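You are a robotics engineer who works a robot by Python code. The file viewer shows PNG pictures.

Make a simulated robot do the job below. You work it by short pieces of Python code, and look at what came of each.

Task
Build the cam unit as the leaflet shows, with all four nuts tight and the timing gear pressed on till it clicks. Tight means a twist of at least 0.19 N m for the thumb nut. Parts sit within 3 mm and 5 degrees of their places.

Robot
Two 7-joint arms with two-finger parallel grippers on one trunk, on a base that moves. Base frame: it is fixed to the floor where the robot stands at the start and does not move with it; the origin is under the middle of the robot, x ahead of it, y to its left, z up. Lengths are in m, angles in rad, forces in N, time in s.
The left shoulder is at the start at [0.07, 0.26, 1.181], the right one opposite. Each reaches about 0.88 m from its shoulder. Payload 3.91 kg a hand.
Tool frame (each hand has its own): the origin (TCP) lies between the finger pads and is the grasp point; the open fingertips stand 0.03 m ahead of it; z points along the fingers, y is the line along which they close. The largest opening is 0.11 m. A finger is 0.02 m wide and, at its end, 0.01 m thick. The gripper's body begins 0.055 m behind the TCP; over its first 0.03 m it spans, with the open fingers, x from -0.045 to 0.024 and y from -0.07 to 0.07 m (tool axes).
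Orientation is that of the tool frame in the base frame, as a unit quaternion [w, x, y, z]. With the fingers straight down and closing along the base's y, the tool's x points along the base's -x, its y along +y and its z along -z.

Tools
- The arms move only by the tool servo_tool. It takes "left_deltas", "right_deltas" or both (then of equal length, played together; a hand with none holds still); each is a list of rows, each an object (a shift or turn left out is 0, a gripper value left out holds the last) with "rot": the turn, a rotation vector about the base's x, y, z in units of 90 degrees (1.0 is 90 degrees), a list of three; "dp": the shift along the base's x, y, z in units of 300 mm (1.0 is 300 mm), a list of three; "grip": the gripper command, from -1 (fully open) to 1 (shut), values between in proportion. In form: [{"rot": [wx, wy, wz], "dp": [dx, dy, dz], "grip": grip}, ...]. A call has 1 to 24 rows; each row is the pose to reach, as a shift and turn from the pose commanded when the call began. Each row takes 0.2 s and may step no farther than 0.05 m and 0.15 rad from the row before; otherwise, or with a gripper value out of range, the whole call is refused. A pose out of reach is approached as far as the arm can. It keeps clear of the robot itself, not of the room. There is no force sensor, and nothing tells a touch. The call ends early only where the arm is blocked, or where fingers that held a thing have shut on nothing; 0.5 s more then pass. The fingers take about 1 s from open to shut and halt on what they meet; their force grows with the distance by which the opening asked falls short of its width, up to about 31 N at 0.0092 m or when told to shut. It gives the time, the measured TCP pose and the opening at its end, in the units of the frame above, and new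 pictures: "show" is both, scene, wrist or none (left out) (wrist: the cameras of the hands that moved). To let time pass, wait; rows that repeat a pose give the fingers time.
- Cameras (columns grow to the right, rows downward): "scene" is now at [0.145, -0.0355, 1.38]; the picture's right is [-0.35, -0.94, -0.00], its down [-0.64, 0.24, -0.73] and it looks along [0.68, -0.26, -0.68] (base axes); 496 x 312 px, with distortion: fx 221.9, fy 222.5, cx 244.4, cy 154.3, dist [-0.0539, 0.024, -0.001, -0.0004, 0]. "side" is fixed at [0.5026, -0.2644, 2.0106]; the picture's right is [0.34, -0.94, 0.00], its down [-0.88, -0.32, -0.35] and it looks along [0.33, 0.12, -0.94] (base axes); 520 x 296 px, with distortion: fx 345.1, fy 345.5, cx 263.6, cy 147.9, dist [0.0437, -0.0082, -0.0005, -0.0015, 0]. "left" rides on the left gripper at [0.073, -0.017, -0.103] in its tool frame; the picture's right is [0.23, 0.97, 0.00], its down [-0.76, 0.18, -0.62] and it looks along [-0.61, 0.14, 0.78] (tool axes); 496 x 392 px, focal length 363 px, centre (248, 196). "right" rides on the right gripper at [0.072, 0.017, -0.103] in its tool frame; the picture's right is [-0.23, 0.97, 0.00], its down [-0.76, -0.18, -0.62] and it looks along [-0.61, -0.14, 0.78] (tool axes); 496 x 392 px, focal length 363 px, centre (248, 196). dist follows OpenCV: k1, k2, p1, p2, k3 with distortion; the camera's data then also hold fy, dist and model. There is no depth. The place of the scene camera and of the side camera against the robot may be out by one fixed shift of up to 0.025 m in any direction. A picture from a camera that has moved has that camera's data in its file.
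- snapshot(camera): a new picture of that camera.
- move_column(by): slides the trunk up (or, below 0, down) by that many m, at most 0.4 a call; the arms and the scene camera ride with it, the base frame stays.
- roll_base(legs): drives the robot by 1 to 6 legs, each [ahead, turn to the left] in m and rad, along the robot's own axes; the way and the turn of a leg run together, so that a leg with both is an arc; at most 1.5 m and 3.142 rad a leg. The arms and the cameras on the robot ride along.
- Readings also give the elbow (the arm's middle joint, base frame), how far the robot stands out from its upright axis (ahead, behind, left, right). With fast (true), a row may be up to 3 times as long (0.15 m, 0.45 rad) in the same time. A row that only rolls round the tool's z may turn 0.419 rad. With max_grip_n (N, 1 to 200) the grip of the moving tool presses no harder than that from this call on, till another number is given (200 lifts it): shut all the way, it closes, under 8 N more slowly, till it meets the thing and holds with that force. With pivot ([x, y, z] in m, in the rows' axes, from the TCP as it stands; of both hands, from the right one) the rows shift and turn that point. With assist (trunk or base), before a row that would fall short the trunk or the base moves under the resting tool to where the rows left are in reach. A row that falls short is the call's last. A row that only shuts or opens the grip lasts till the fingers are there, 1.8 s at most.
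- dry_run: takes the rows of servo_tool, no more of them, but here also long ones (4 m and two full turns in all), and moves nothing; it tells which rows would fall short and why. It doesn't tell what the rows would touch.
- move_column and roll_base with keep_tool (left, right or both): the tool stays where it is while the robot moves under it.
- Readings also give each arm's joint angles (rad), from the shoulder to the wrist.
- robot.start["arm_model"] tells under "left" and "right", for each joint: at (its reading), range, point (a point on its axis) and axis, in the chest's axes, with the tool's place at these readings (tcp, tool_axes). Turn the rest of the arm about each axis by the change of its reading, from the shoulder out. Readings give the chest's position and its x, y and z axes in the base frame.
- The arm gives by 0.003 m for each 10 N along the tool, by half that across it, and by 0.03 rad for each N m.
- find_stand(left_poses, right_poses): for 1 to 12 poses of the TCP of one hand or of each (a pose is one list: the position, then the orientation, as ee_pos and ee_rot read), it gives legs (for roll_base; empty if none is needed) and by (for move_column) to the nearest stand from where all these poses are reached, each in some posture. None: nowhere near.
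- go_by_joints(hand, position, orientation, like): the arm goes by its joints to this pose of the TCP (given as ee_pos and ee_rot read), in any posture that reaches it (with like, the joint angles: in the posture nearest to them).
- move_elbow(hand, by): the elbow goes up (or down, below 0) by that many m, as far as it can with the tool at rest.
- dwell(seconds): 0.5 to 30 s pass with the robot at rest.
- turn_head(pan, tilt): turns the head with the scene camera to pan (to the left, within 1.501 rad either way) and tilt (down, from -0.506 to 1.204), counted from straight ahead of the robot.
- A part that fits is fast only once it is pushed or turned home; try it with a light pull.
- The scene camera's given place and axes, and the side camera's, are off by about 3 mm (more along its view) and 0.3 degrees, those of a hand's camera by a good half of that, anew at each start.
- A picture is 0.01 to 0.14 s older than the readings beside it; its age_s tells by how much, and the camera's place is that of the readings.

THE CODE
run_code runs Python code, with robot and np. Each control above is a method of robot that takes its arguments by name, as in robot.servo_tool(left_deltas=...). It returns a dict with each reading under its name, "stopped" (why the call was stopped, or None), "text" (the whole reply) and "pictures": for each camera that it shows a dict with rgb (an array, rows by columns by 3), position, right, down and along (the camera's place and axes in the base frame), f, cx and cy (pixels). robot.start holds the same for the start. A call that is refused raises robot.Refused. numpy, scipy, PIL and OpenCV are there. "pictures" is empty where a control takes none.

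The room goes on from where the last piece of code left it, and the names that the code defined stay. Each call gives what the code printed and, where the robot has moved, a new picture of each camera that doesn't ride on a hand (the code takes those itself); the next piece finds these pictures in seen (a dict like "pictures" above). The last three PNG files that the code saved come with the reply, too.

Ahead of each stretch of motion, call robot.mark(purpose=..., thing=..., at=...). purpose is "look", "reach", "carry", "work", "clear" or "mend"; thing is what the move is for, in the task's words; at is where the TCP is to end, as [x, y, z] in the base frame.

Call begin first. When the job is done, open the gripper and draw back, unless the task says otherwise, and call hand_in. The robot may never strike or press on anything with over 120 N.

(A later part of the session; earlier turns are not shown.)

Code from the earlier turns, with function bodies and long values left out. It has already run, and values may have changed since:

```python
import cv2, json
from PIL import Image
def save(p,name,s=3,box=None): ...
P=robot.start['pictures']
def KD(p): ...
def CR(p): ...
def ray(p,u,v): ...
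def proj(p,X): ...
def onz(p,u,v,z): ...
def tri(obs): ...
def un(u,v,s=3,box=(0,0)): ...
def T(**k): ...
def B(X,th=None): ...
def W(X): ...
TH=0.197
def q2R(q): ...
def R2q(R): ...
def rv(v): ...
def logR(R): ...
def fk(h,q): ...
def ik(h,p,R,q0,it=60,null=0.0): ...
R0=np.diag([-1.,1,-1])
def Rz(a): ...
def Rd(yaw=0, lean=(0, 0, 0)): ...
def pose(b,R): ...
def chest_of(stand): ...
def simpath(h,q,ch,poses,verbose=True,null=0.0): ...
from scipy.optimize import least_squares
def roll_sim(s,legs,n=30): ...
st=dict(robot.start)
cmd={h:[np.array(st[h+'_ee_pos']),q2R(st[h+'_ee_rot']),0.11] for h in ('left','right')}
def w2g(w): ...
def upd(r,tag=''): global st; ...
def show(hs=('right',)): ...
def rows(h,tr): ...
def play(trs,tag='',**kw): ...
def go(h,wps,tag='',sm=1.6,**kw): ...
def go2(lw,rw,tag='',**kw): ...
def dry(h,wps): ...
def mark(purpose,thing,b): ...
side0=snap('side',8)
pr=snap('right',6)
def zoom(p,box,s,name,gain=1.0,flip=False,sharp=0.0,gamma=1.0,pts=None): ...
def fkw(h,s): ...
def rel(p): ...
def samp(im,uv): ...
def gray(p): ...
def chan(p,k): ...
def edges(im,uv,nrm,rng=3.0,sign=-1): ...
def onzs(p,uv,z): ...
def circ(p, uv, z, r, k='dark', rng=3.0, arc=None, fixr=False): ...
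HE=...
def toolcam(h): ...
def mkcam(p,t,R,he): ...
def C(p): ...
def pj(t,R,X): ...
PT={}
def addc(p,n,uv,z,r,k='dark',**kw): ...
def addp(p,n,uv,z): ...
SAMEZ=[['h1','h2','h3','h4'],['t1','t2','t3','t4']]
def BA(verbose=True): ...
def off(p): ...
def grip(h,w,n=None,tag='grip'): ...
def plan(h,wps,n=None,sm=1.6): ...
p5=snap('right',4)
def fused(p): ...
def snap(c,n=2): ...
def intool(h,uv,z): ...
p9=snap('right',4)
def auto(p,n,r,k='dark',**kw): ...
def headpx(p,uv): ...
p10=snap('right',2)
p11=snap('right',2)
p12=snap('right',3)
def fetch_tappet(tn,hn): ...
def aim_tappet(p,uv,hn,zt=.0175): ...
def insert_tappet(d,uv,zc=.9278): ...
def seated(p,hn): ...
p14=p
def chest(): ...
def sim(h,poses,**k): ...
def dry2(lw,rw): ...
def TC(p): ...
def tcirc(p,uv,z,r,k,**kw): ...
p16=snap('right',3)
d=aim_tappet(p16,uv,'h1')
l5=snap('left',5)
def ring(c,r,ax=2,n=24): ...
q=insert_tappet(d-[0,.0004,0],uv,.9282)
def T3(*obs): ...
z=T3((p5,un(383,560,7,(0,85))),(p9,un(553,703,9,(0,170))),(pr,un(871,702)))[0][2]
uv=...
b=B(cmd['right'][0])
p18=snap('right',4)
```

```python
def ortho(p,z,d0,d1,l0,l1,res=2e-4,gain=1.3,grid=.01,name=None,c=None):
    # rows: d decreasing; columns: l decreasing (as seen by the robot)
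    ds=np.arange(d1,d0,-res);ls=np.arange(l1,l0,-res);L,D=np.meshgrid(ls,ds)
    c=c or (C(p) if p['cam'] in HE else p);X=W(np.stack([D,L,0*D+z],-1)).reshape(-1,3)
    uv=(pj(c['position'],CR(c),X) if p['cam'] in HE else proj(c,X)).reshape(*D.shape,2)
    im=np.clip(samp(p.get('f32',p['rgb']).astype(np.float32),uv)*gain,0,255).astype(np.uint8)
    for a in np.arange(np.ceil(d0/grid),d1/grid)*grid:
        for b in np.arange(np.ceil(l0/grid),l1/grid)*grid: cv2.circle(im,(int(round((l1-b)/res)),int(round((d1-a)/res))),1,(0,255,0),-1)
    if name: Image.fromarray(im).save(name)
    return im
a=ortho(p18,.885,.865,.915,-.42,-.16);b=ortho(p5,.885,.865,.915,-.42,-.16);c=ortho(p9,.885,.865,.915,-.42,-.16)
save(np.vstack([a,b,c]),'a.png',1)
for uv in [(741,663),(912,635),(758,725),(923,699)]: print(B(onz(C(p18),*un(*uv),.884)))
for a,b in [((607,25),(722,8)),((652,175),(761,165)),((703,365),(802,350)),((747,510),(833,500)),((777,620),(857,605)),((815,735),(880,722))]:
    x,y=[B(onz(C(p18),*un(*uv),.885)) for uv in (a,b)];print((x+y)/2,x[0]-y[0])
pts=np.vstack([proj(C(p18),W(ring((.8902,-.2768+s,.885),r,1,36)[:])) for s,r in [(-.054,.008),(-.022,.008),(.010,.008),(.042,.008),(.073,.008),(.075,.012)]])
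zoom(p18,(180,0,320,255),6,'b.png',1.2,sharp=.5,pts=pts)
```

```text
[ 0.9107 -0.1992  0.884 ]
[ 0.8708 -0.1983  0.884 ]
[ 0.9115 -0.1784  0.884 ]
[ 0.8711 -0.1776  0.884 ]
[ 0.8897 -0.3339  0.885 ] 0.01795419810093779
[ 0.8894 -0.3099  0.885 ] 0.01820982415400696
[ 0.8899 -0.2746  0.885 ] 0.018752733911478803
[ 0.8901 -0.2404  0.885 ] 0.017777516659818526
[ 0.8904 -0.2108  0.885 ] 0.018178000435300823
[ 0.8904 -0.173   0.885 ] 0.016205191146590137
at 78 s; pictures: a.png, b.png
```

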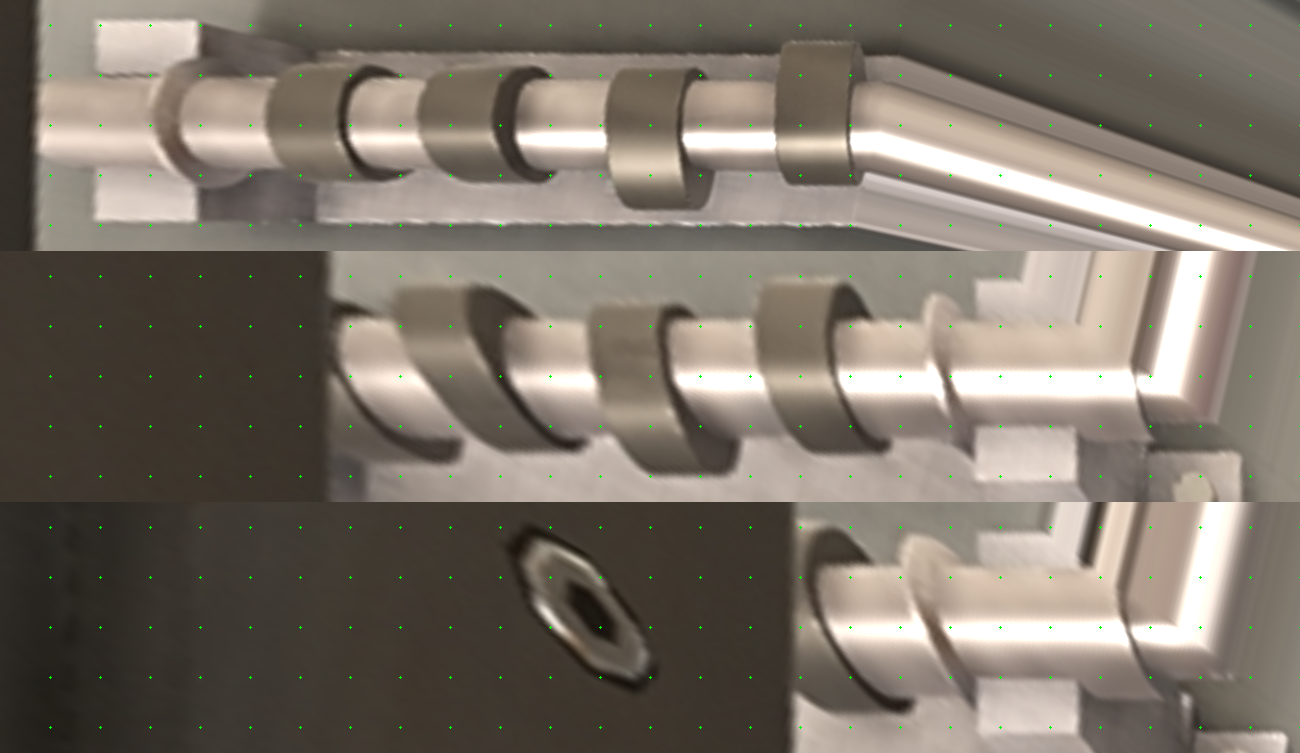

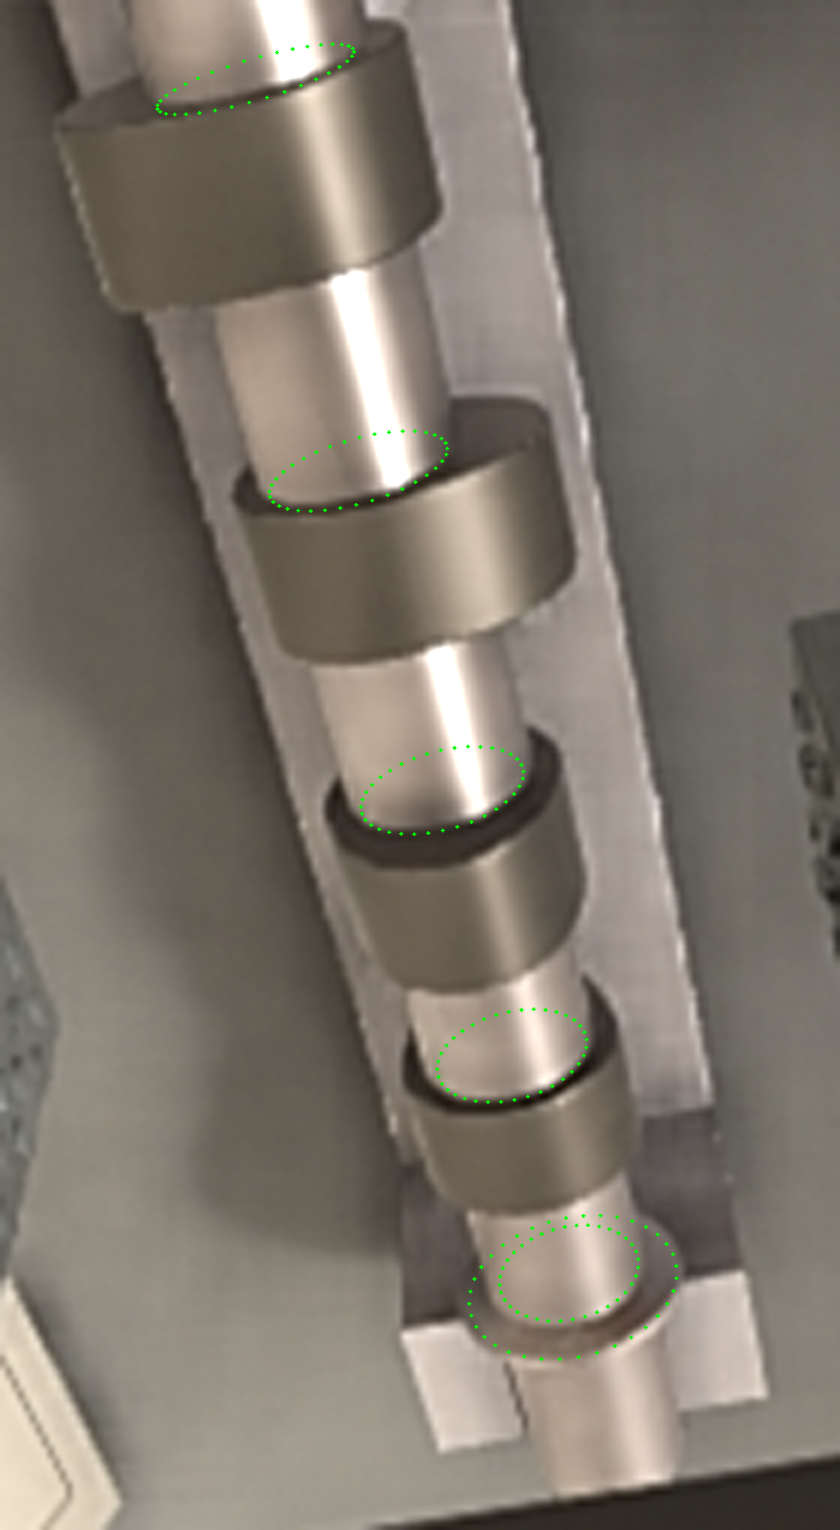

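```python
go('right',[((.8872,-.2925,.93),Rd(89.6),.048,.022),((.8872,-.2925,.9018),None,None,.013)],'down shaft')
p19=snap('right',2);off(p19)
grip('right',0.0,200)
p20=snap('right',2);off(p20)
mark('carry','camshaft',(.707,-.4115,.938))
if .026<st['right_width']<.03:
    go('right',[((.8872,-.2925,.94),None,None,.010)],'lift shaft')
p21=snap('right',2);off(p21)
save(np.hstack([x['rgb'][:260,130:370] for x in (p19,p20,p21)]),'a.png',2.5)
```

```text
right t 79.7 tcp [ 0.8877 -0.2925  0.9017] err mm [ 0.5 -0.  -0.1] rot err mrad [-2.8  0.3 -4.6] w 0.0489 
   q [1.63, 0.07, -2.176, 1.323, -0.997, 0.195, 1.295] elbow [ 0.7664 -0.4604  1.2837] chest [ 0.3184 -0.1937  1.2802]
tool [ 0.8875 -0.292   0.9009] -cmd mm [ 0.2736  0.5459 -0.9316] mrad [-2.2193 -1.0503 -4.2572]
right t 80.7 tcp [ 0.888  -0.293   0.9018] err mm [ 0.8 -0.5  0. ] rot err mrad [-2.8  0.3 -4.6] w 0.0285 
   q [1.628, 0.068, -2.176, 1.319, -0.998, 0.197, 1.292] elbow [ 0.7664 -0.4604  1.2837] chest [ 0.3182 -0.1938  1.2803]
tool [ 0.8876 -0.2922  0.9007] -cmd mm [ 0.4137  0.3452 -1.0545] mrad [-2.4299 -0.078  -3.8601]
right t 82.3 tcp [ 0.8886 -0.2936  0.9408] err mm [ 1.4 -1.1  0.8] rot err mrad [-4.1  1.8 -4.6] w 0.0285 
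   q [1.698, 0.089, -2.136, 1.375, -1.051, 0.227, 1.311] elbow [ 0.7625 -0.4653  1.3105] chest [ 0.3181 -0.1943  1.2809]
tool [ 0.8882 -0.2928  0.9405] -cmd mm [ 0.9661 -0.2589  0.4612] mrad [-4.0153  1.6186 -3.2827]
at 82 s; pictures: scene, side, a.png
```

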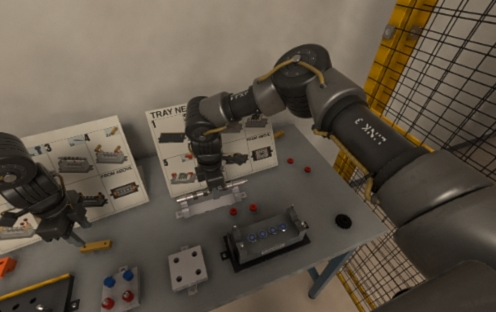

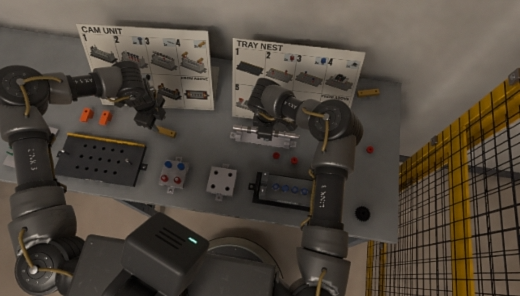

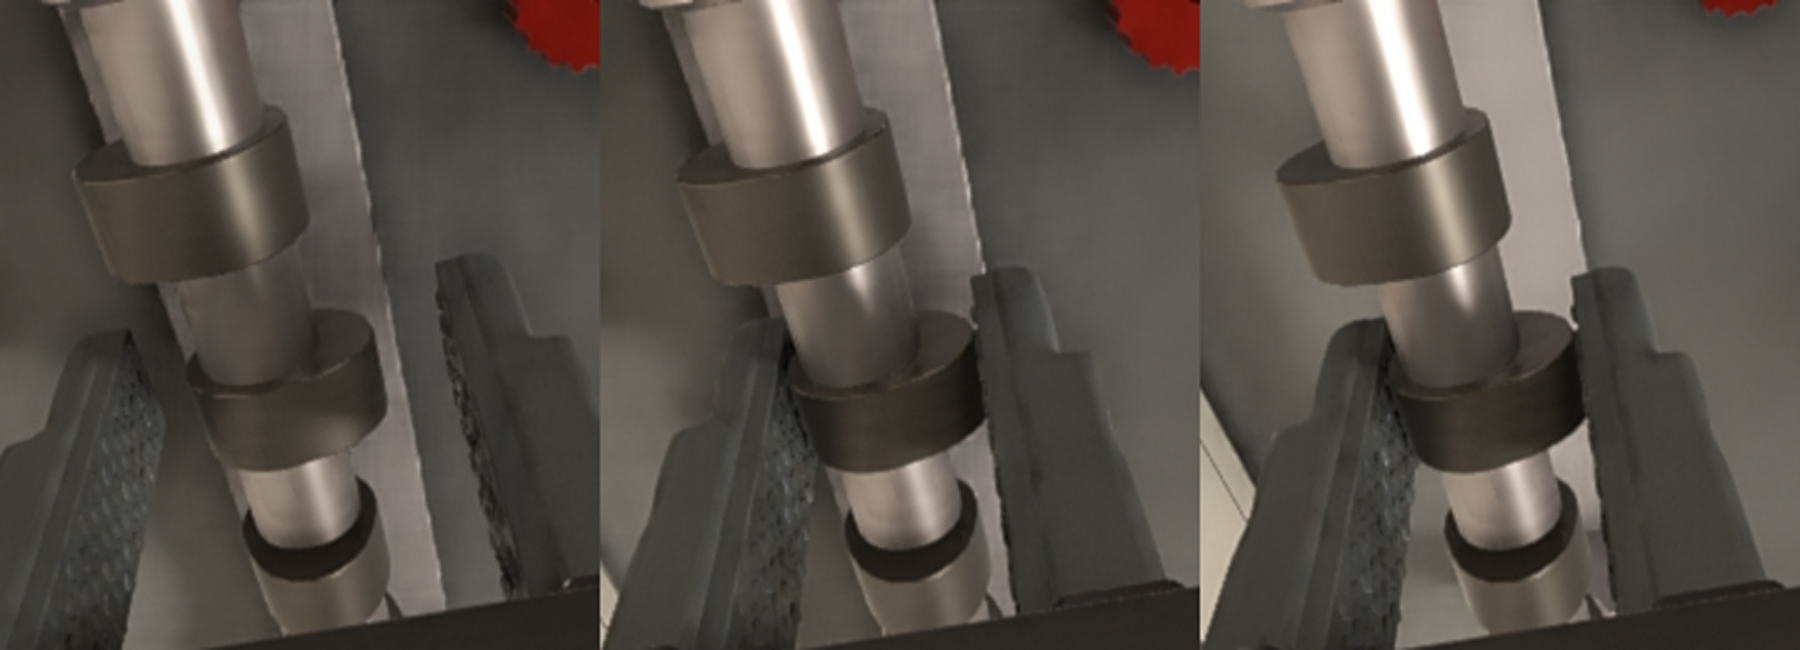

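```python
def shaft_axis(p,zt=.017):
    c=toolcam('right');im=gray(p);out=[]
    for x0,x1 in [(.041,.052),(.009,.016),(-.024,-.016)]:
        xs=np.linspace(x0,x1,10);ys=[]
        for sgn in (-1,1):
            X=np.c_[xs,0*xs-.0027+sgn*.0091,0*xs+zt];u=proj(c,X);n=proj(c,X+[0,sgn*.001,0])-u;n/=np.linalg.norm(n,axis=1)[:,None]
            e,g=edges(im,u,n,3,0);ys.append(np.median(onzs(c,e,zt)[:,1]))
        out.append(((x0+x1)/2,np.mean(ys),ys[1]-ys[0]))
    return np.array(out)
print(shaft_axis(p20)*1e3,shaft_axis(p21)*1e3,sep='\n')
go('right',[((.865,-.305,1.0),None,None,.028),((.73,-.398,1.012),None,None,.03),((.7068,-.4112,1.0),None,None,.015),((.7068,-.4112,.962),None,None,.012)],'carry shaft',sm=2.2)
p22=snap('right',4);off(p22);print(shaft_axis(p22)*1e3);save(p22,'a.png')
```

```text
[[ 46.5     -2.8516  18.0859]
 [ 12.5     -2.7441  18.4793]
 [-20.      -2.5984  18.3756]]
[[ 46.5     -2.8539  18.1003]
 [ 12.5     -2.8559  18.2938]
 [-20.      -2.6726  18.3893]]
right t 85.9 tcp [ 0.7078 -0.4132  0.9609] err mm [ 1.  -2.  -1.1] rot err mrad [ 1.6  1.3 -0.2] w 0.0285 
   q [1.777, 0.51, -2.124, 2.276, -1.105, -0.143, 1.682] elbow [ 0.7222 -0.6218  1.3371] chest [ 0.3182 -0.1932  1.2818]
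tool [ 0.7074 -0.4118  0.9617] -cmd mm [ 0.5547 -0.6295 -0.3426] mrad [ 2.0774  0.7739 -1.639 ]
[[ 46.5     -2.8004  18.3293]
 [ 12.5     -2.784   18.4215]
 [-20.      -2.6227  18.4992]]
at 86 s; pictures: scene, side, a.png
```

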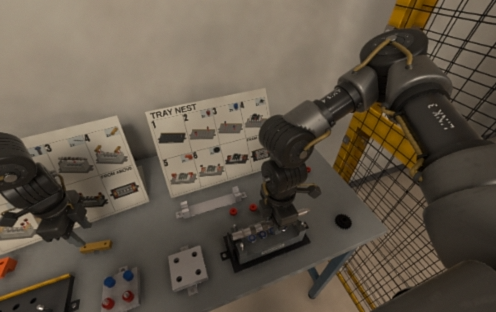

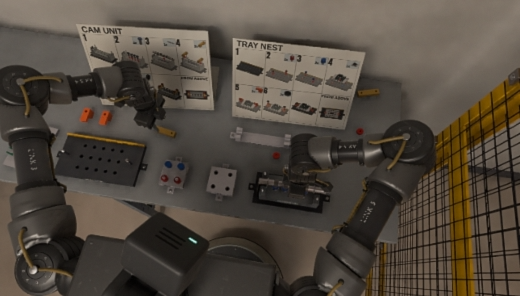

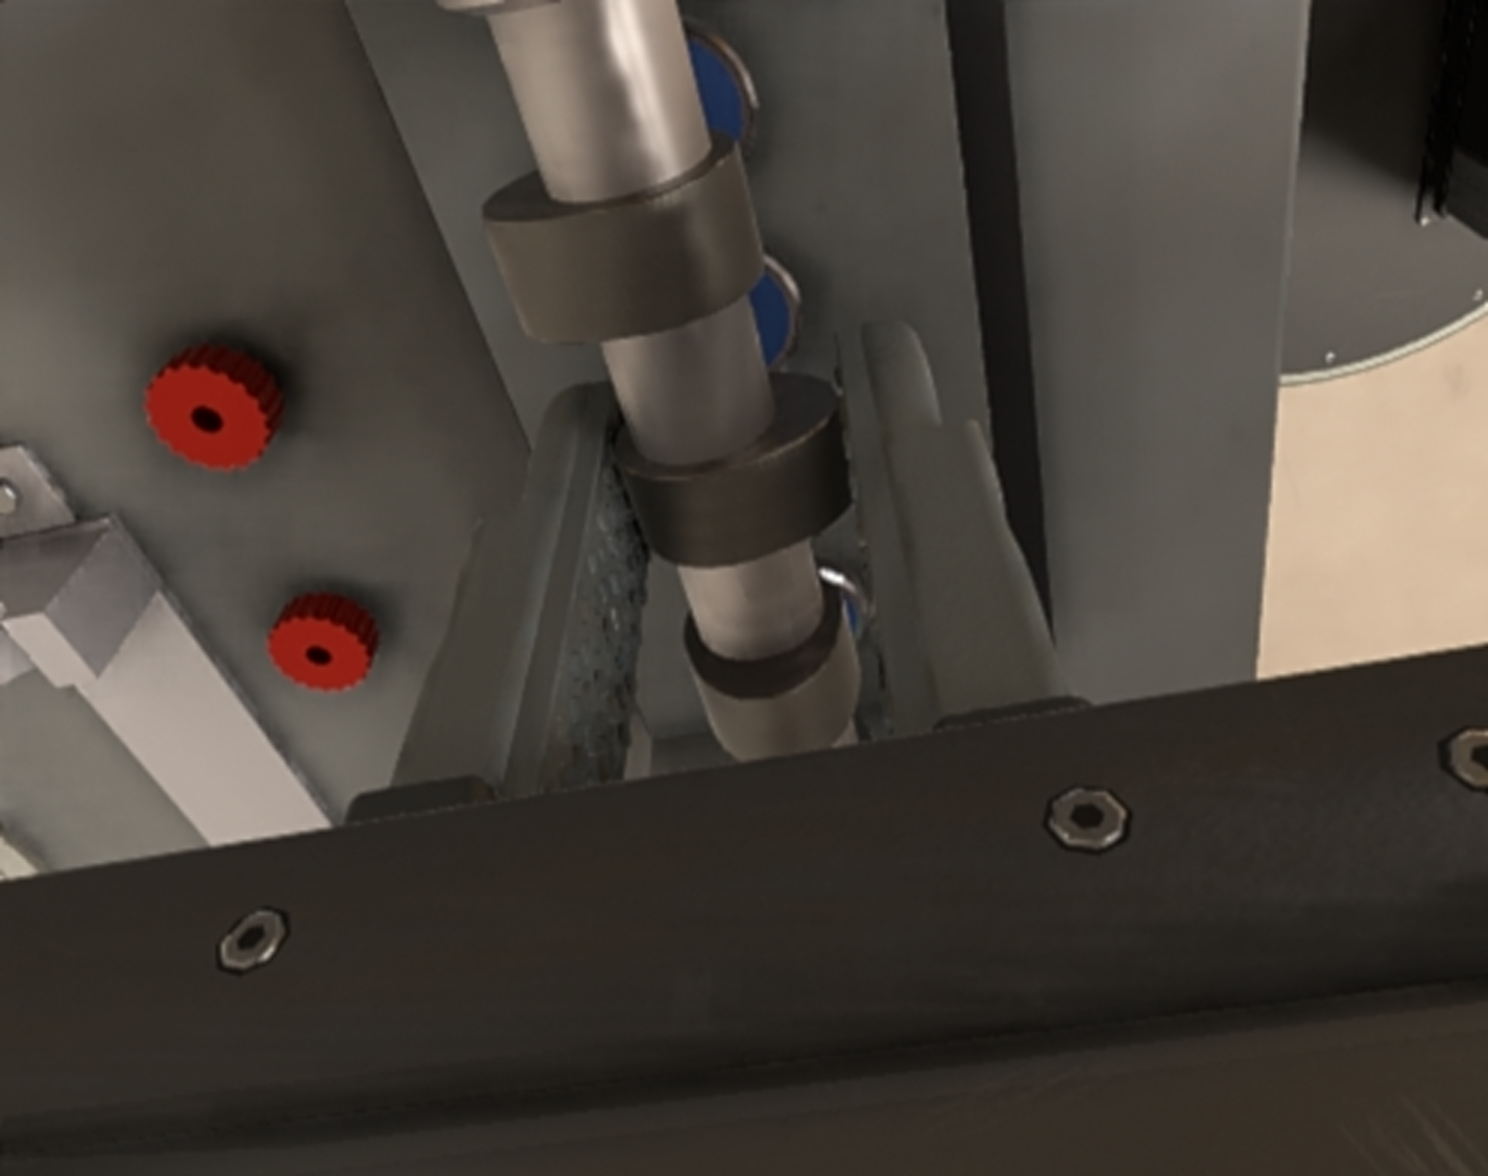

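```python
auto(p22,'n1',.0028,'-R',rng=2.5);auto(p22,'n2',.0028,'-R',rng=2.5)
for pp in (p14,p16): auto(pp,'n1',.0028,'-R',rng=2.5);auto(pp,'n2',.0028,'-R',rng=2.5)
BA('hs');off(p22)
for uv,k in [((625,198),.039),((700,461),.007),((760,657),-.025)]: print(intool('right',un(*uv),.008)[0]-k)
print('collar left face',intool('right',un(520,11),.006))
t,R=C(p22)['tool']
for x in (.072,0,-.104): print(B(t+R@np.array([x,-.0027-.002*x,.017])))
print('shaft end',B(onz(C(P['left']),*un(706,440,14,(70,160)),.893)))
print('wall',T3((p5,un(928,1020,8,(200,100))),(pr,un(1272,225))),T3((p5,un(938,1058,8,(200,100))),(pr,un(1286,229))))
print('collar R',B(onz(C(p9),*un(380,805,9,(0,170)),.8905)),B(onz(C(p9),*un(425,738,9,(0,170)),.884)))
sc=snap('scene',6);zoom(sc,(215,190,325,275),10,'a.png',1.8,sharp=1)
```

```text
n1 (array([105.6981, 218.0997]), array([ 0.8334, -0.3335,  0.8632]), np.float64(0.00289), 4e-05)
n2 (array([ 68.505 , 139.4042]), array([ 0.8246, -0.3996,  0.8632]), np.float64(0.00298), 4e-05)
n1 (array([ 84.9056, 180.4131]), array([ 0.8337, -0.3336,  0.8632]), np.float64(0.00295), 5e-05)
n2 (array([41.5456, 86.8555]), array([ 0.825 , -0.3996,  0.8632]), np.float64(0.00305), 3e-05)
n1 (array([ 62.5146, 142.3884]), array([ 0.8341, -0.3339,  0.8632]), np.float64(0.00299), 4e-05)
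n2 (array([10.3603, 31.453 ]), array([ 0.8253, -0.4002,  0.8632]), np.float64(0.00311), 4e-05)
cost 82.41502720241346 HE [-0.7198 -0.0671  2.4269  0.5113  0.0292  0.4792 -0.5832  0.0745  0.7361  4.2373 -2.8989 -0.8965] 
 sd [0.2456 0.2512 0.2522 1.5559 1.3486 1.1336 0.3691 0.4149 0.3208 2.4802 2.3412 1.5634] odo [-1.2991  1.0842  0.7276 -0.5144]
big [] fing [ 0.3  0.6 -0.8 -0.4 -1.1 -1.   0.   0.9  0.5 -0.3 -0.3  0.7 -0.1 -0.1  0.4  0.1  2.6 -0.5 -0.5  1. ]
h1 [ 0.7103 -0.3479  0.8962] [0.2 0.4 0.5]
h2 [ 0.71   -0.3798  0.8962] [0.2 0.3 0.5]
h3 [ 0.7098 -0.4116  0.8962] [0.2 0.3 0.5]
h4 [ 0.7096 -0.4435  0.8962] [0.2 0.3 0.6]
sLB [ 0.7384 -0.3081  0.9485] [0.5 0.7 0.7]
sLF [ 0.6827 -0.3079  0.9485] [0.3 0.6 0.7]
sRB [ 0.7373 -0.4838  0.9485] [0.3 0.3 0.7]
sRF [ 0.6813 -0.4831  0.9485] [0.2 0.3 0.7]
tool [ 0.7076 -0.4119  0.9617] -cmd mm [ 0.8059 -0.7238 -0.2836] mrad [ 2.0246  0.6225 -1.7822]
-0.00018892414824219633
0.00041294809248389793
0.0006217202348694842
collar left face [ 0.0573 -0.0062  0.006 ]
[ 0.7098 -0.4839  0.9446]
[ 0.7103 -0.4119  0.9447]
[ 0.711  -0.3079  0.9449]
shaft end [ 0.8831 -0.1714  0.893 ]
wall (array([ 0.6862, -0.2872,  0.9276]), array([0.09, 0.09])) (array([ 0.6861, -0.2847,  0.9302]), array([0.18, 0.18]))
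collar R [ 0.8831 -0.353   0.8905] [ 0.8817 -0.3535  0.884 ]
at 86 s; pictures: a.png
```

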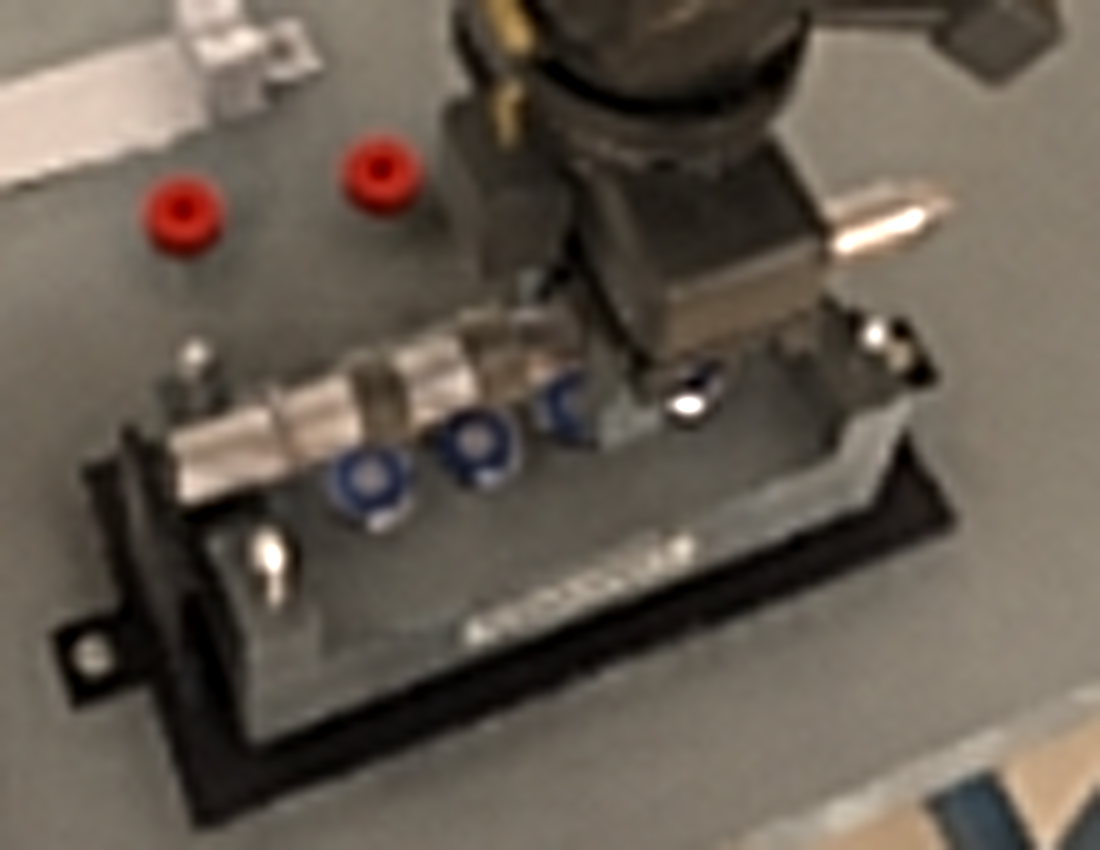

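```python
go('right',[((.7064,-.4107,.955),None,None,.005),((.7064,-.4107,.9366),None,None,.0045)],'seat shaft')
p23=snap('right',2);off(p23);a=shaft_axis(p23);print(a*1e3)
def shift(pa,pb,box):
    x0,y0,x1,y1=box;A=gray(pa);Bm=gray(pb);m=8
    r=cv2.matchTemplate(np.ascontiguousarray(np.pad(Bm,m,'edge')[y0:y1+2*m,x0:x1+2*m]),np.ascontiguousarray(A[y0:y1,x0:x1]),cv2.TM_CCOEFF_NORMED)
    r=cv2.resize(r,None,fx=10,fy=10,interpolation=cv2.INTER_LANCZOS4);j,i=np.unravel_index(r.argmax(),r.shape);return np.round([(i+.5)/10-.5-m,(j+.5)/10-.5-m,r.max()],2)
print(shift(p22,p23,(175,55,235,85)),shift(p22,p23,(235,180,270,228)))
save(p23,'a.png',2);sc=snap('scene',6);zoom(sc,(215,190,325,275),10,'b.png',1.8,sharp=1)
```

```text
right t 87.9 tcp [ 0.7067 -0.4115  0.9374] err mm [ 0.3 -0.8  0.8] rot err mrad [ 1.3 -1.6 -0.2] w 0.0285 
   q [1.712, 0.501, -2.138, 2.239, -1.093, -0.201, 1.655] elbow [ 0.7267 -0.618   1.3138] chest [ 0.3183 -0.1931  1.2818]
tool [ 0.7067 -0.4105  0.9373] -cmd mm [0.2756 0.2405 0.7234] mrad [ 1.4192 -1.9366 -1.8466]
[[ 46.5     -2.8374  18.4121]
 [ 12.5     -2.7681  18.4833]
 [-20.      -2.6608  18.4852]]
[0.15 0.25 0.98] [0.05 0.05 1.  ]
at 88 s; pictures: scene, side, a.png, b.png
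```

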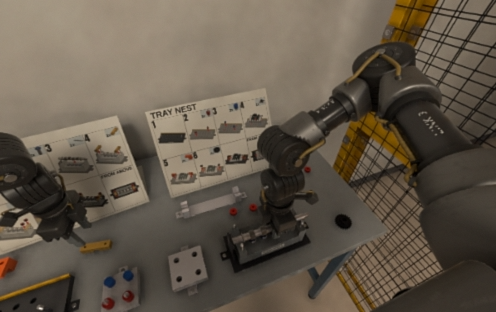

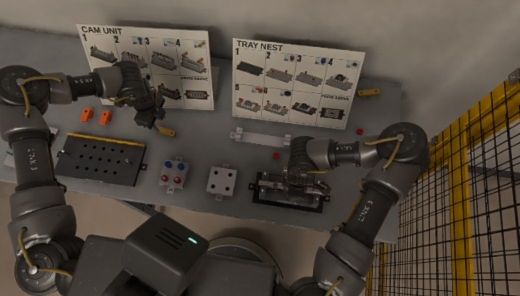

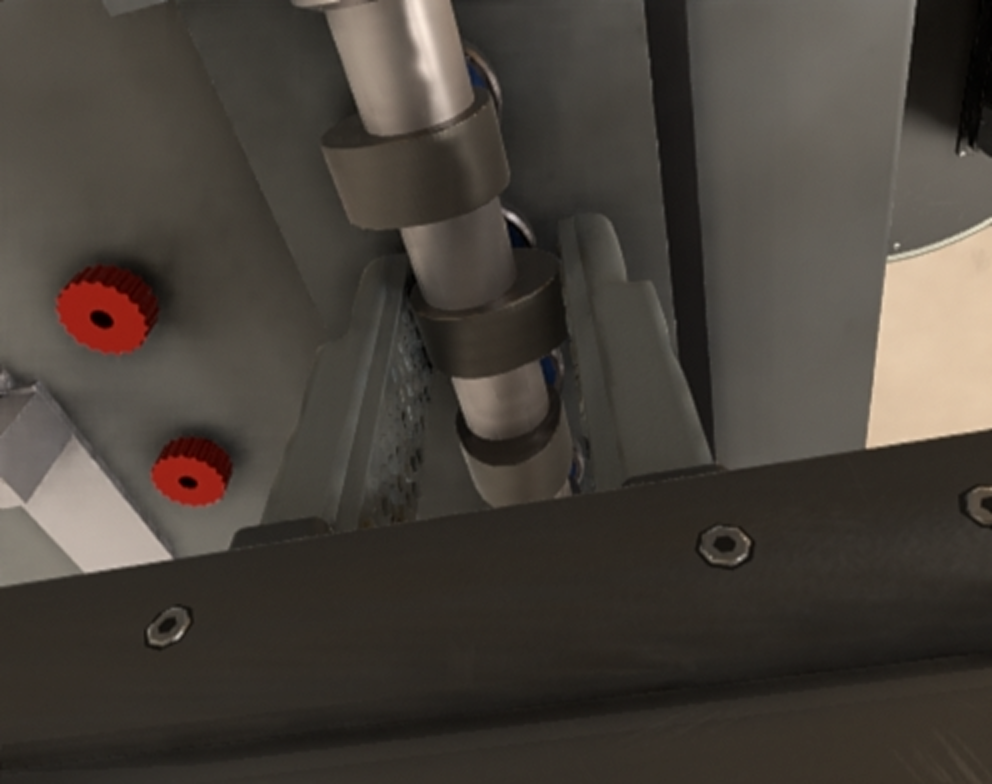

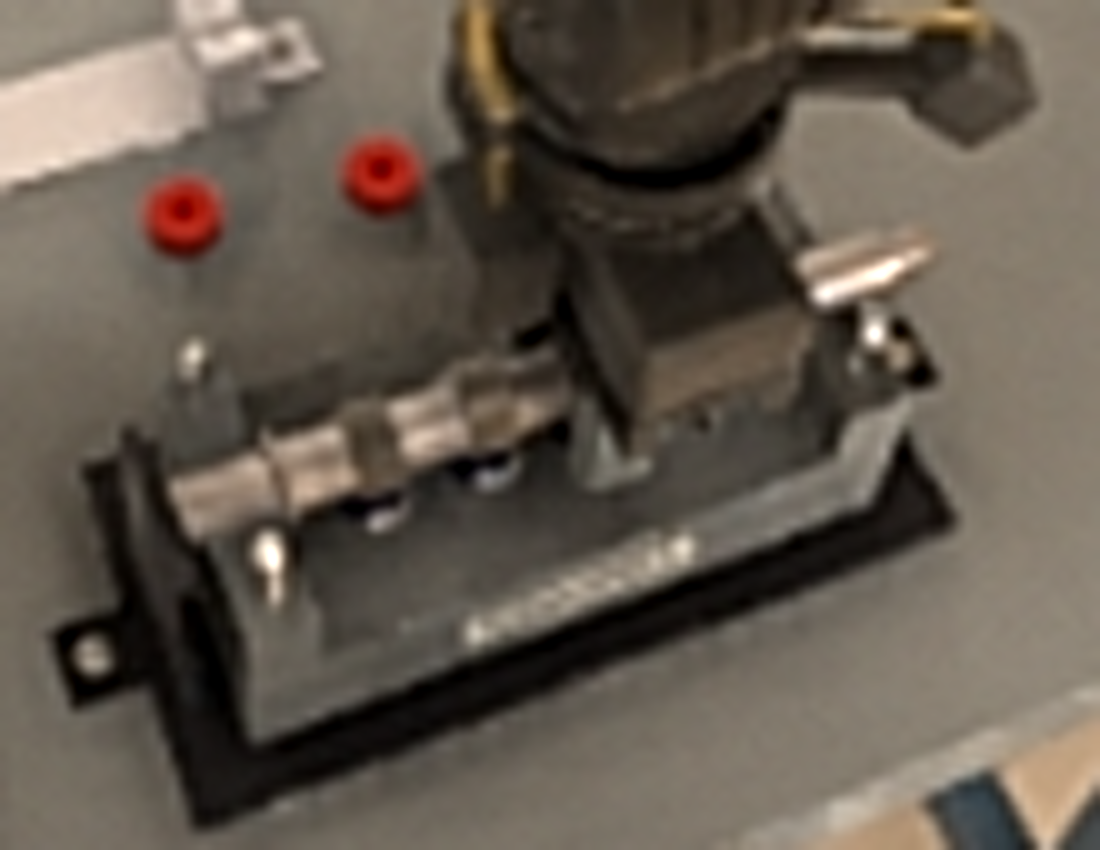

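```python
mark('clear','camshaft',(.7064,-.4107,1.0))
grip('right',.05)
p24=snap('right',2);print(shift(p23,p24,(175,55,235,85)),shift(p23,p24,(235,180,270,228)));print(shaft_axis(p24)*1e3)
# calibrate the side camera on known points
def calib(p,pairs):
    R=CR(p)
    def mk(x):
        q=dict(p);Rn=R@rv(x[3:]);q.update(position=p['position']+x[:3],right=Rn[:,0],down=Rn[:,1],along=Rn[:,2]);return q
    X=np.array([a for a,b in pairs]);U=np.array([b for a,b in pairs])
    s=least_squares(lambda x:np.r_[((proj(mk(x),X)-U)/.25).ravel(),x[:3]/.015,x[3:]/.005],np.zeros(6),x_scale=1e-3);print('calib',s.x,2*s.cost);return mk(s.x)
pairs=[]
for n,uv,r,k in [('t1',(636,554),.0102,'blue'),('t2',(680,562),.0102,'blue'),('t3',(646,512),.0102,'blue'),('t4',(689,519),.0102,'blue'),('h1',(826,561),.007,'dark'),('h4',(912,575),.007,'dark'),('n1',(828,466),.0125,'red'),('n2',(882,481),.0125,'red'),('n4',(1110,449),.0125,'red')]:
    X=PT[n]-([0,0,.002] if n[0]=='n' else 0);pairs.append((X,circ(side0,un(*uv),X[2],r,k,rng=1.5)[0]))
SD=calib(side0,pairs)
print('n3',circ(SD,un(1079,394),.861,.0125,'red',rng=1.5),'gear',circ(SD,un(1088,640),.857,.024,'dark',rng=1.5))
for uv,z in [((1033,388),.85),((697,349),.85),((1096,157),1.112),((699,115),1.112),((1192,727),.85),((1205,249),.85)]: print(B(onz(SD,*un(*uv),z)))
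ortho(SD,.865,1.08,1.19,-.72,-.56,name='a.png')
save(p24,'b.png',2)
ca=addc(l5,'c1a',un(520,68,2),.865,.0035,'-R');cb=addc(l5,'c1b',un(476,265,2),.865,.0035,'-R')
addc(P['left'],'c1a',un(895,535),.865,.0035,'-R',rng=1.5);addc(P['left'],'c1b',un(793,517),.865,.0035,'-R',rng=1.5);SAMEZ.append(['c1a','c1b','c2a','c2b']);BA('c')
print(np.linalg.norm(PT['c1a']-PT['c1b']),np.linalg.norm(PT['sRF']-PT['sRB']))
```

```text
right t 88.5 tcp [ 0.7069 -0.4108  0.9356] err mm [ 0.5 -0.1 -1. ] rot err mrad [ 1.3 -1.6 -0.2] w 0.0503 
   q [1.709, 0.499, -2.14, 2.238, -1.091, -0.204, 1.655] elbow [ 0.7281 -0.6132  1.3137] chest [ 0.3179 -0.1928  1.2825]
[-3.25 -0.25  0.98] [-2.25  0.75  1.  ]
[[ 46.5     -3.485   18.2463]
 [ 12.5     -3.5655  18.4089]
 [-20.      -3.5349  18.5801]]
calib [-0.0139  0.0004  0.014  -0.0017 -0.0015  0.0008] 2.70870663253914
n3 (array([359.6482, 130.8887]), array([ 0.9722, -0.6232,  0.861 ]), np.float64(0.01214), 0.00026) gear (array([362.229 , 213.3027]), array([ 0.6742, -0.6497,  0.857 ]), np.float64(0.02481), 0.00035)
[ 0.9763 -0.5684  0.85  ]
[ 0.9655 -0.1492  0.85  ]
[ 1.1247 -0.5655  1.112 ]
[ 1.1144 -0.1474  1.112 ]
[ 0.5998 -0.7678  0.85  ]
[ 1.2044 -0.7721  0.85  ]
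c1a (array([259.8845,  33.999 ]), array([0.8682, 0.1064, 0.865 ]), np.float64(0.00332), 3e-05)
c1b (array([237.8011, 132.112 ]), array([0.859 , 0.0509, 0.865 ]), np.float64(0.00321), 3e-05)
c1a (array([297.7115, 177.6783]), array([0.8681, 0.1093, 0.865 ]), np.float64(0.00248), 9e-05)
c1b (array([263.8145, 172.0783]), array([0.859 , 0.0539, 0.865 ]), np.float64(0.00261), 7e-05)
cost 86.43371146338214 HE [-0.6804 -0.1184  2.3627  0.579   0.3509  0.6077 -0.5119  0.2874  0.7369  4.1223 -4.3658 -0.3878] 
 sd [0.2448 0.2499 0.2503 1.5546 1.3377 1.1304 0.365  0.3977 0.3182 2.4492 2.2088 1.5303] odo [-0.7673  2.3671 -1.3214 -0.5087]
big [] fing [ 0.4  0.6 -0.6 -0.4 -1.3 -1.  -0.1  0.9  0.4 -0.1 -0.3  1.   0.  -0.3  0.5 -0.   2.7 -0.5 -0.4  1. ]
c1a [0.8679 0.1073 0.867 ] [0.6 0.5 1.1]
c1b [0.8587 0.0524 0.867 ] [0.5 0.5 1. ]
0.05572347822333095 0.05604033891050833
at 89 s; pictures: scene, side, a.png, b.png
```

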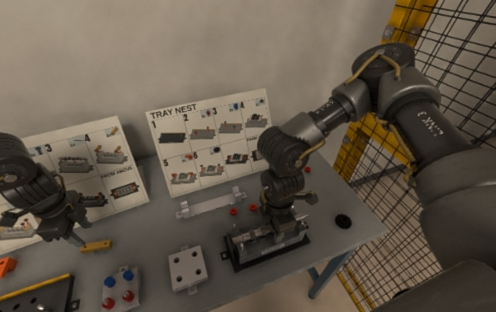

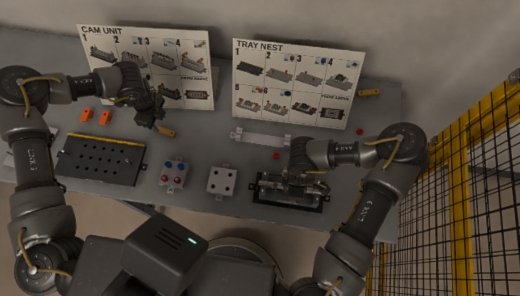

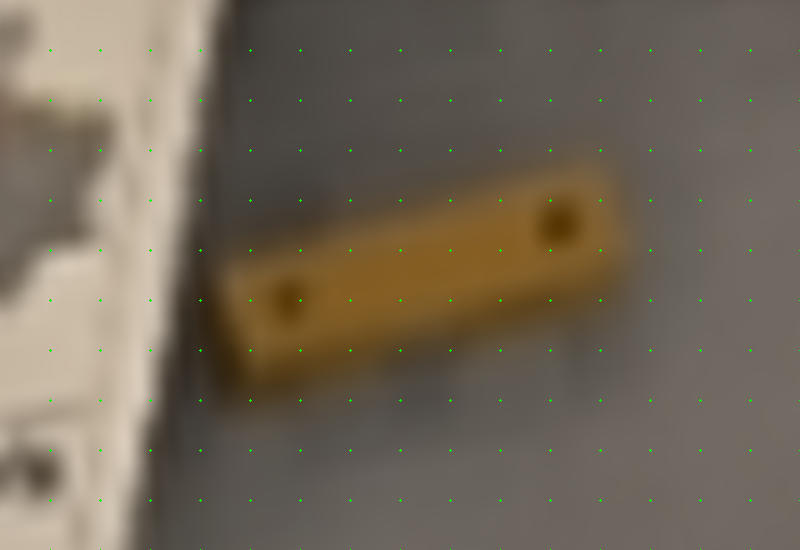

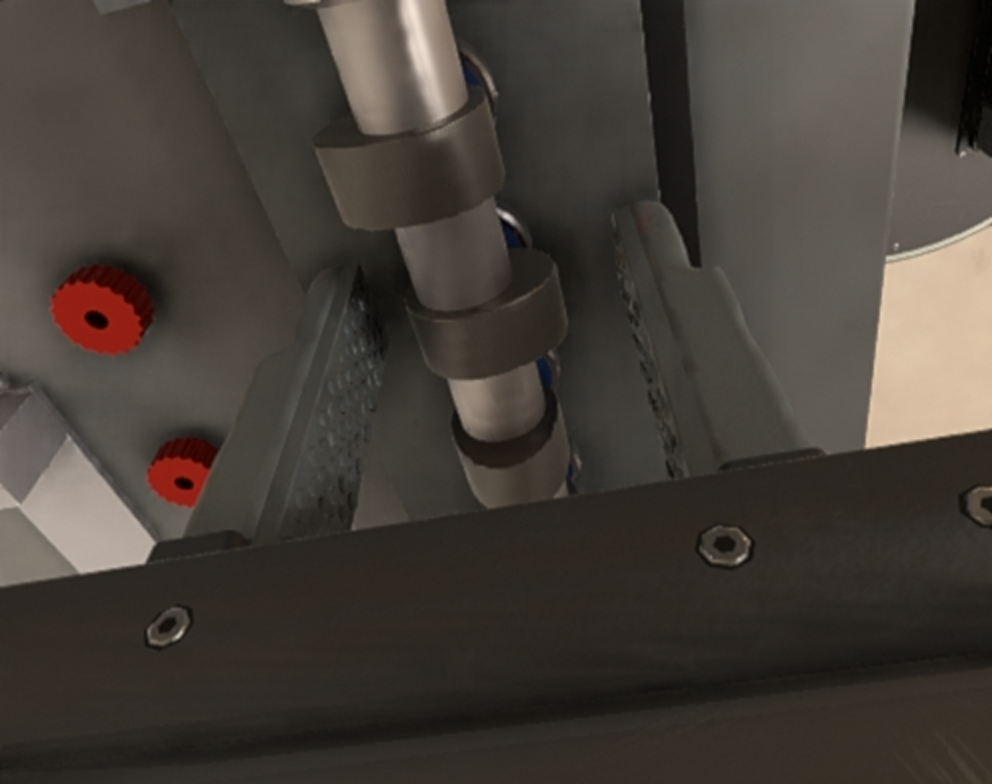

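```python
def Rl(yaw,phi): return Rz(TH)@Rz(np.radians(yaw))@rv([0,-np.radians(phi),0])@Rz(np.pi)@R0
PHI=52
def tcp_for(b,R,e): return B(W(b)-R@np.array(e))
Rp=Rl(15.6,PHI);Rq=Rl(89.6,PHI)
g2=tcp_for((1.1375,-.645,.859),Rp,(-.003,0,.022));print(g2)
q=sim('right',[('up',(.71,-.41,1.0),Rd(90)),('mid',(.86,-.50,1.05),Rl(-40,20)),('wait',(1.0,-.665,1.08),Rp)])
ch=chest();ch2=(ch[0]-[0,0,.10],ch[1])
q=simpath('right',q,ch2,[('pre',g2+[-.02,-.005,.05],Rp),('pick',g2,Rp),('lift',g2+[-.02,-.005,.05],Rp),('back',(.93,-.64,1.0),Rl(30,PHI)),('place',(.71,-.50,.98),Rq),('seat',(.71,-.50,.945),Rq),('up',(.71,-.50,1.0),Rq),('n2',(.825,-.40,.882),Rd(300)),('stud',(.681,-.483,.98),Rd(300)),('stud',(.681,-.483,.98),Rd(170)),('stud',(.681,-.483,.98),Rd(30)),('n3',(.972,-.623,.882),Rd(150))])
sim('left',[('pick',(.863,.08,.882),Rd(-99.5)),('up',(.86,.07,.96),Rd(-99.5)),('mid',(.73,-.25,1.0),Rd(-170)),('place',(.7105,-.308,.99),Rd(-180.4)),('seat',(.7105,-.308,.952),Rd(-180.4))])
```

```text
[ 1.1226 -0.6492  0.8749]
up       err 0.0000 q [ 1.87  0.52 -2.08  2.31 -1.13 -0.05  1.7 ] elbow [ 0.715 -0.621  1.367] j5 [ 0.714 -0.41   1.267] lmin -0.621
mid      err 0.0000 q [ 2.01  0.53 -2.21  1.95 -1.21 -0.11  0.45] elbow [ 0.699 -0.627  1.408] j5 [ 0.798 -0.443  1.304] lmin -0.627
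wait     err 0.0000 q [ 1.91  1.05 -2.3   1.53 -0.26 -0.02 -1.32] elbow [ 0.586 -0.772  1.333] j5 [ 0.798 -0.723  1.245] lmin -0.772
pre      err 0.0000 q [ 1.63  0.74 -2.24  0.98 -0.12  0.19 -1.25] elbow [ 0.68  -0.693  1.181] j5 [ 0.894 -0.698  1.085] lmin -0.761
pick     err 0.0000 q [ 1.47  0.62 -2.21  0.72 -0.04  0.28 -1.23] elbow [ 0.702 -0.656  1.131] j5 [ 0.912 -0.687  1.032] lmin -0.694
lift     err 0.0000 q [ 1.63  0.74 -2.24  0.98 -0.12  0.2  -1.25] elbow [ 0.68  -0.692  1.181] j5 [ 0.894 -0.698  1.085] lmin -0.698
back     err 0.0000 q [ 2.07  1.21 -2.36  1.73 -0.31  0.12 -1.51] elbow [ 0.53  -0.8    1.238] j5 [ 0.743 -0.737  1.164] lmin -0.800
place    err 0.0000 q [ 2.19  1.3  -2.47  2.14 -0.53  0.59 -2.17] elbow [ 0.493 -0.814  1.232] j5 [ 0.673 -0.685  1.156] lmin -0.818
seat     err 0.0000 q [ 2.08  1.27 -2.5   2.11 -0.45  0.55 -2.23] elbow [ 0.507 -0.811  1.224] j5 [ 0.676 -0.686  1.122] lmin -0.813
up       err 0.0000 q [ 2.25  1.32 -2.45  2.15 -0.57  0.61 -2.13] elbow [ 0.486 -0.816  1.236] j5 [ 0.671 -0.685  1.175] lmin -0.816
n2       err 0.0000 q [ 1.98  0.3  -2.45  1.86 -0.76  0.19 -2.21] elbow [ 0.731 -0.55   1.308] j5 [ 0.811 -0.398  1.148] lmin -0.806
stud     err 0.0000 q [ 2.37  0.61 -2.5   2.47 -0.85  0.12 -2.08] elbow [ 0.624 -0.659  1.395] j5 [ 0.672 -0.483  1.247] lmin -0.659
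stud     err 0.0000 q [ 2.39  0.59 -2.55  2.47 -0.81  0.12  0.18] elbow [ 0.623 -0.652  1.402] j5 [ 0.672 -0.483  1.247] lmin -0.658
stud     err 0.0000 q [ 2.39  0.59 -2.55  2.47 -0.81  0.12  2.62] elbow [ 0.623 -0.652  1.402] j5 [ 0.672 -0.483  1.247] lmin -0.652
n3       err 0.0001 q [ 1.78  0.44 -2.55  0.94 -0.89  0.65 -0.42] elbow [ 0.732 -0.601  1.231] j5 [ 0.944 -0.585  1.134] lmin -0.672
pick     err 0.0000 q [ 1.63  0.5  -2.22  1.56 -0.95  0.05  0.9 ] elbow [0.735 0.225 1.282] j5 [0.859 0.078 1.149] lmin -0.005
up       err 0.0000 q [ 1.78  0.53 -2.17  1.69 -1.06  0.12  0.98] elbow [0.727 0.232 1.336] j5 [0.851 0.066 1.227] lmin -0.005
mid      err 0.0000 q [ 1.86 -0.2  -1.99  1.76 -1.05  0.19  0.56] elbow [ 0.743 -0.038  1.373] j5 [ 0.717 -0.244  1.266] lmin -0.250
place    err 0.0000 q [ 1.84 -0.36 -2.    1.62 -1.04  0.23  0.41] elbow [ 0.724 -0.095  1.363] j5 [ 0.694 -0.301  1.255] lmin -0.308
seat     err 0.0000 q [ 1.77 -0.38 -2.06  1.58 -1.01  0.18  0.39] elbow [ 0.726 -0.102  1.335] j5 [ 0.698 -0.303  1.218] lmin -0.308
at 89 s; pictures: none, as the robot has not moved
```

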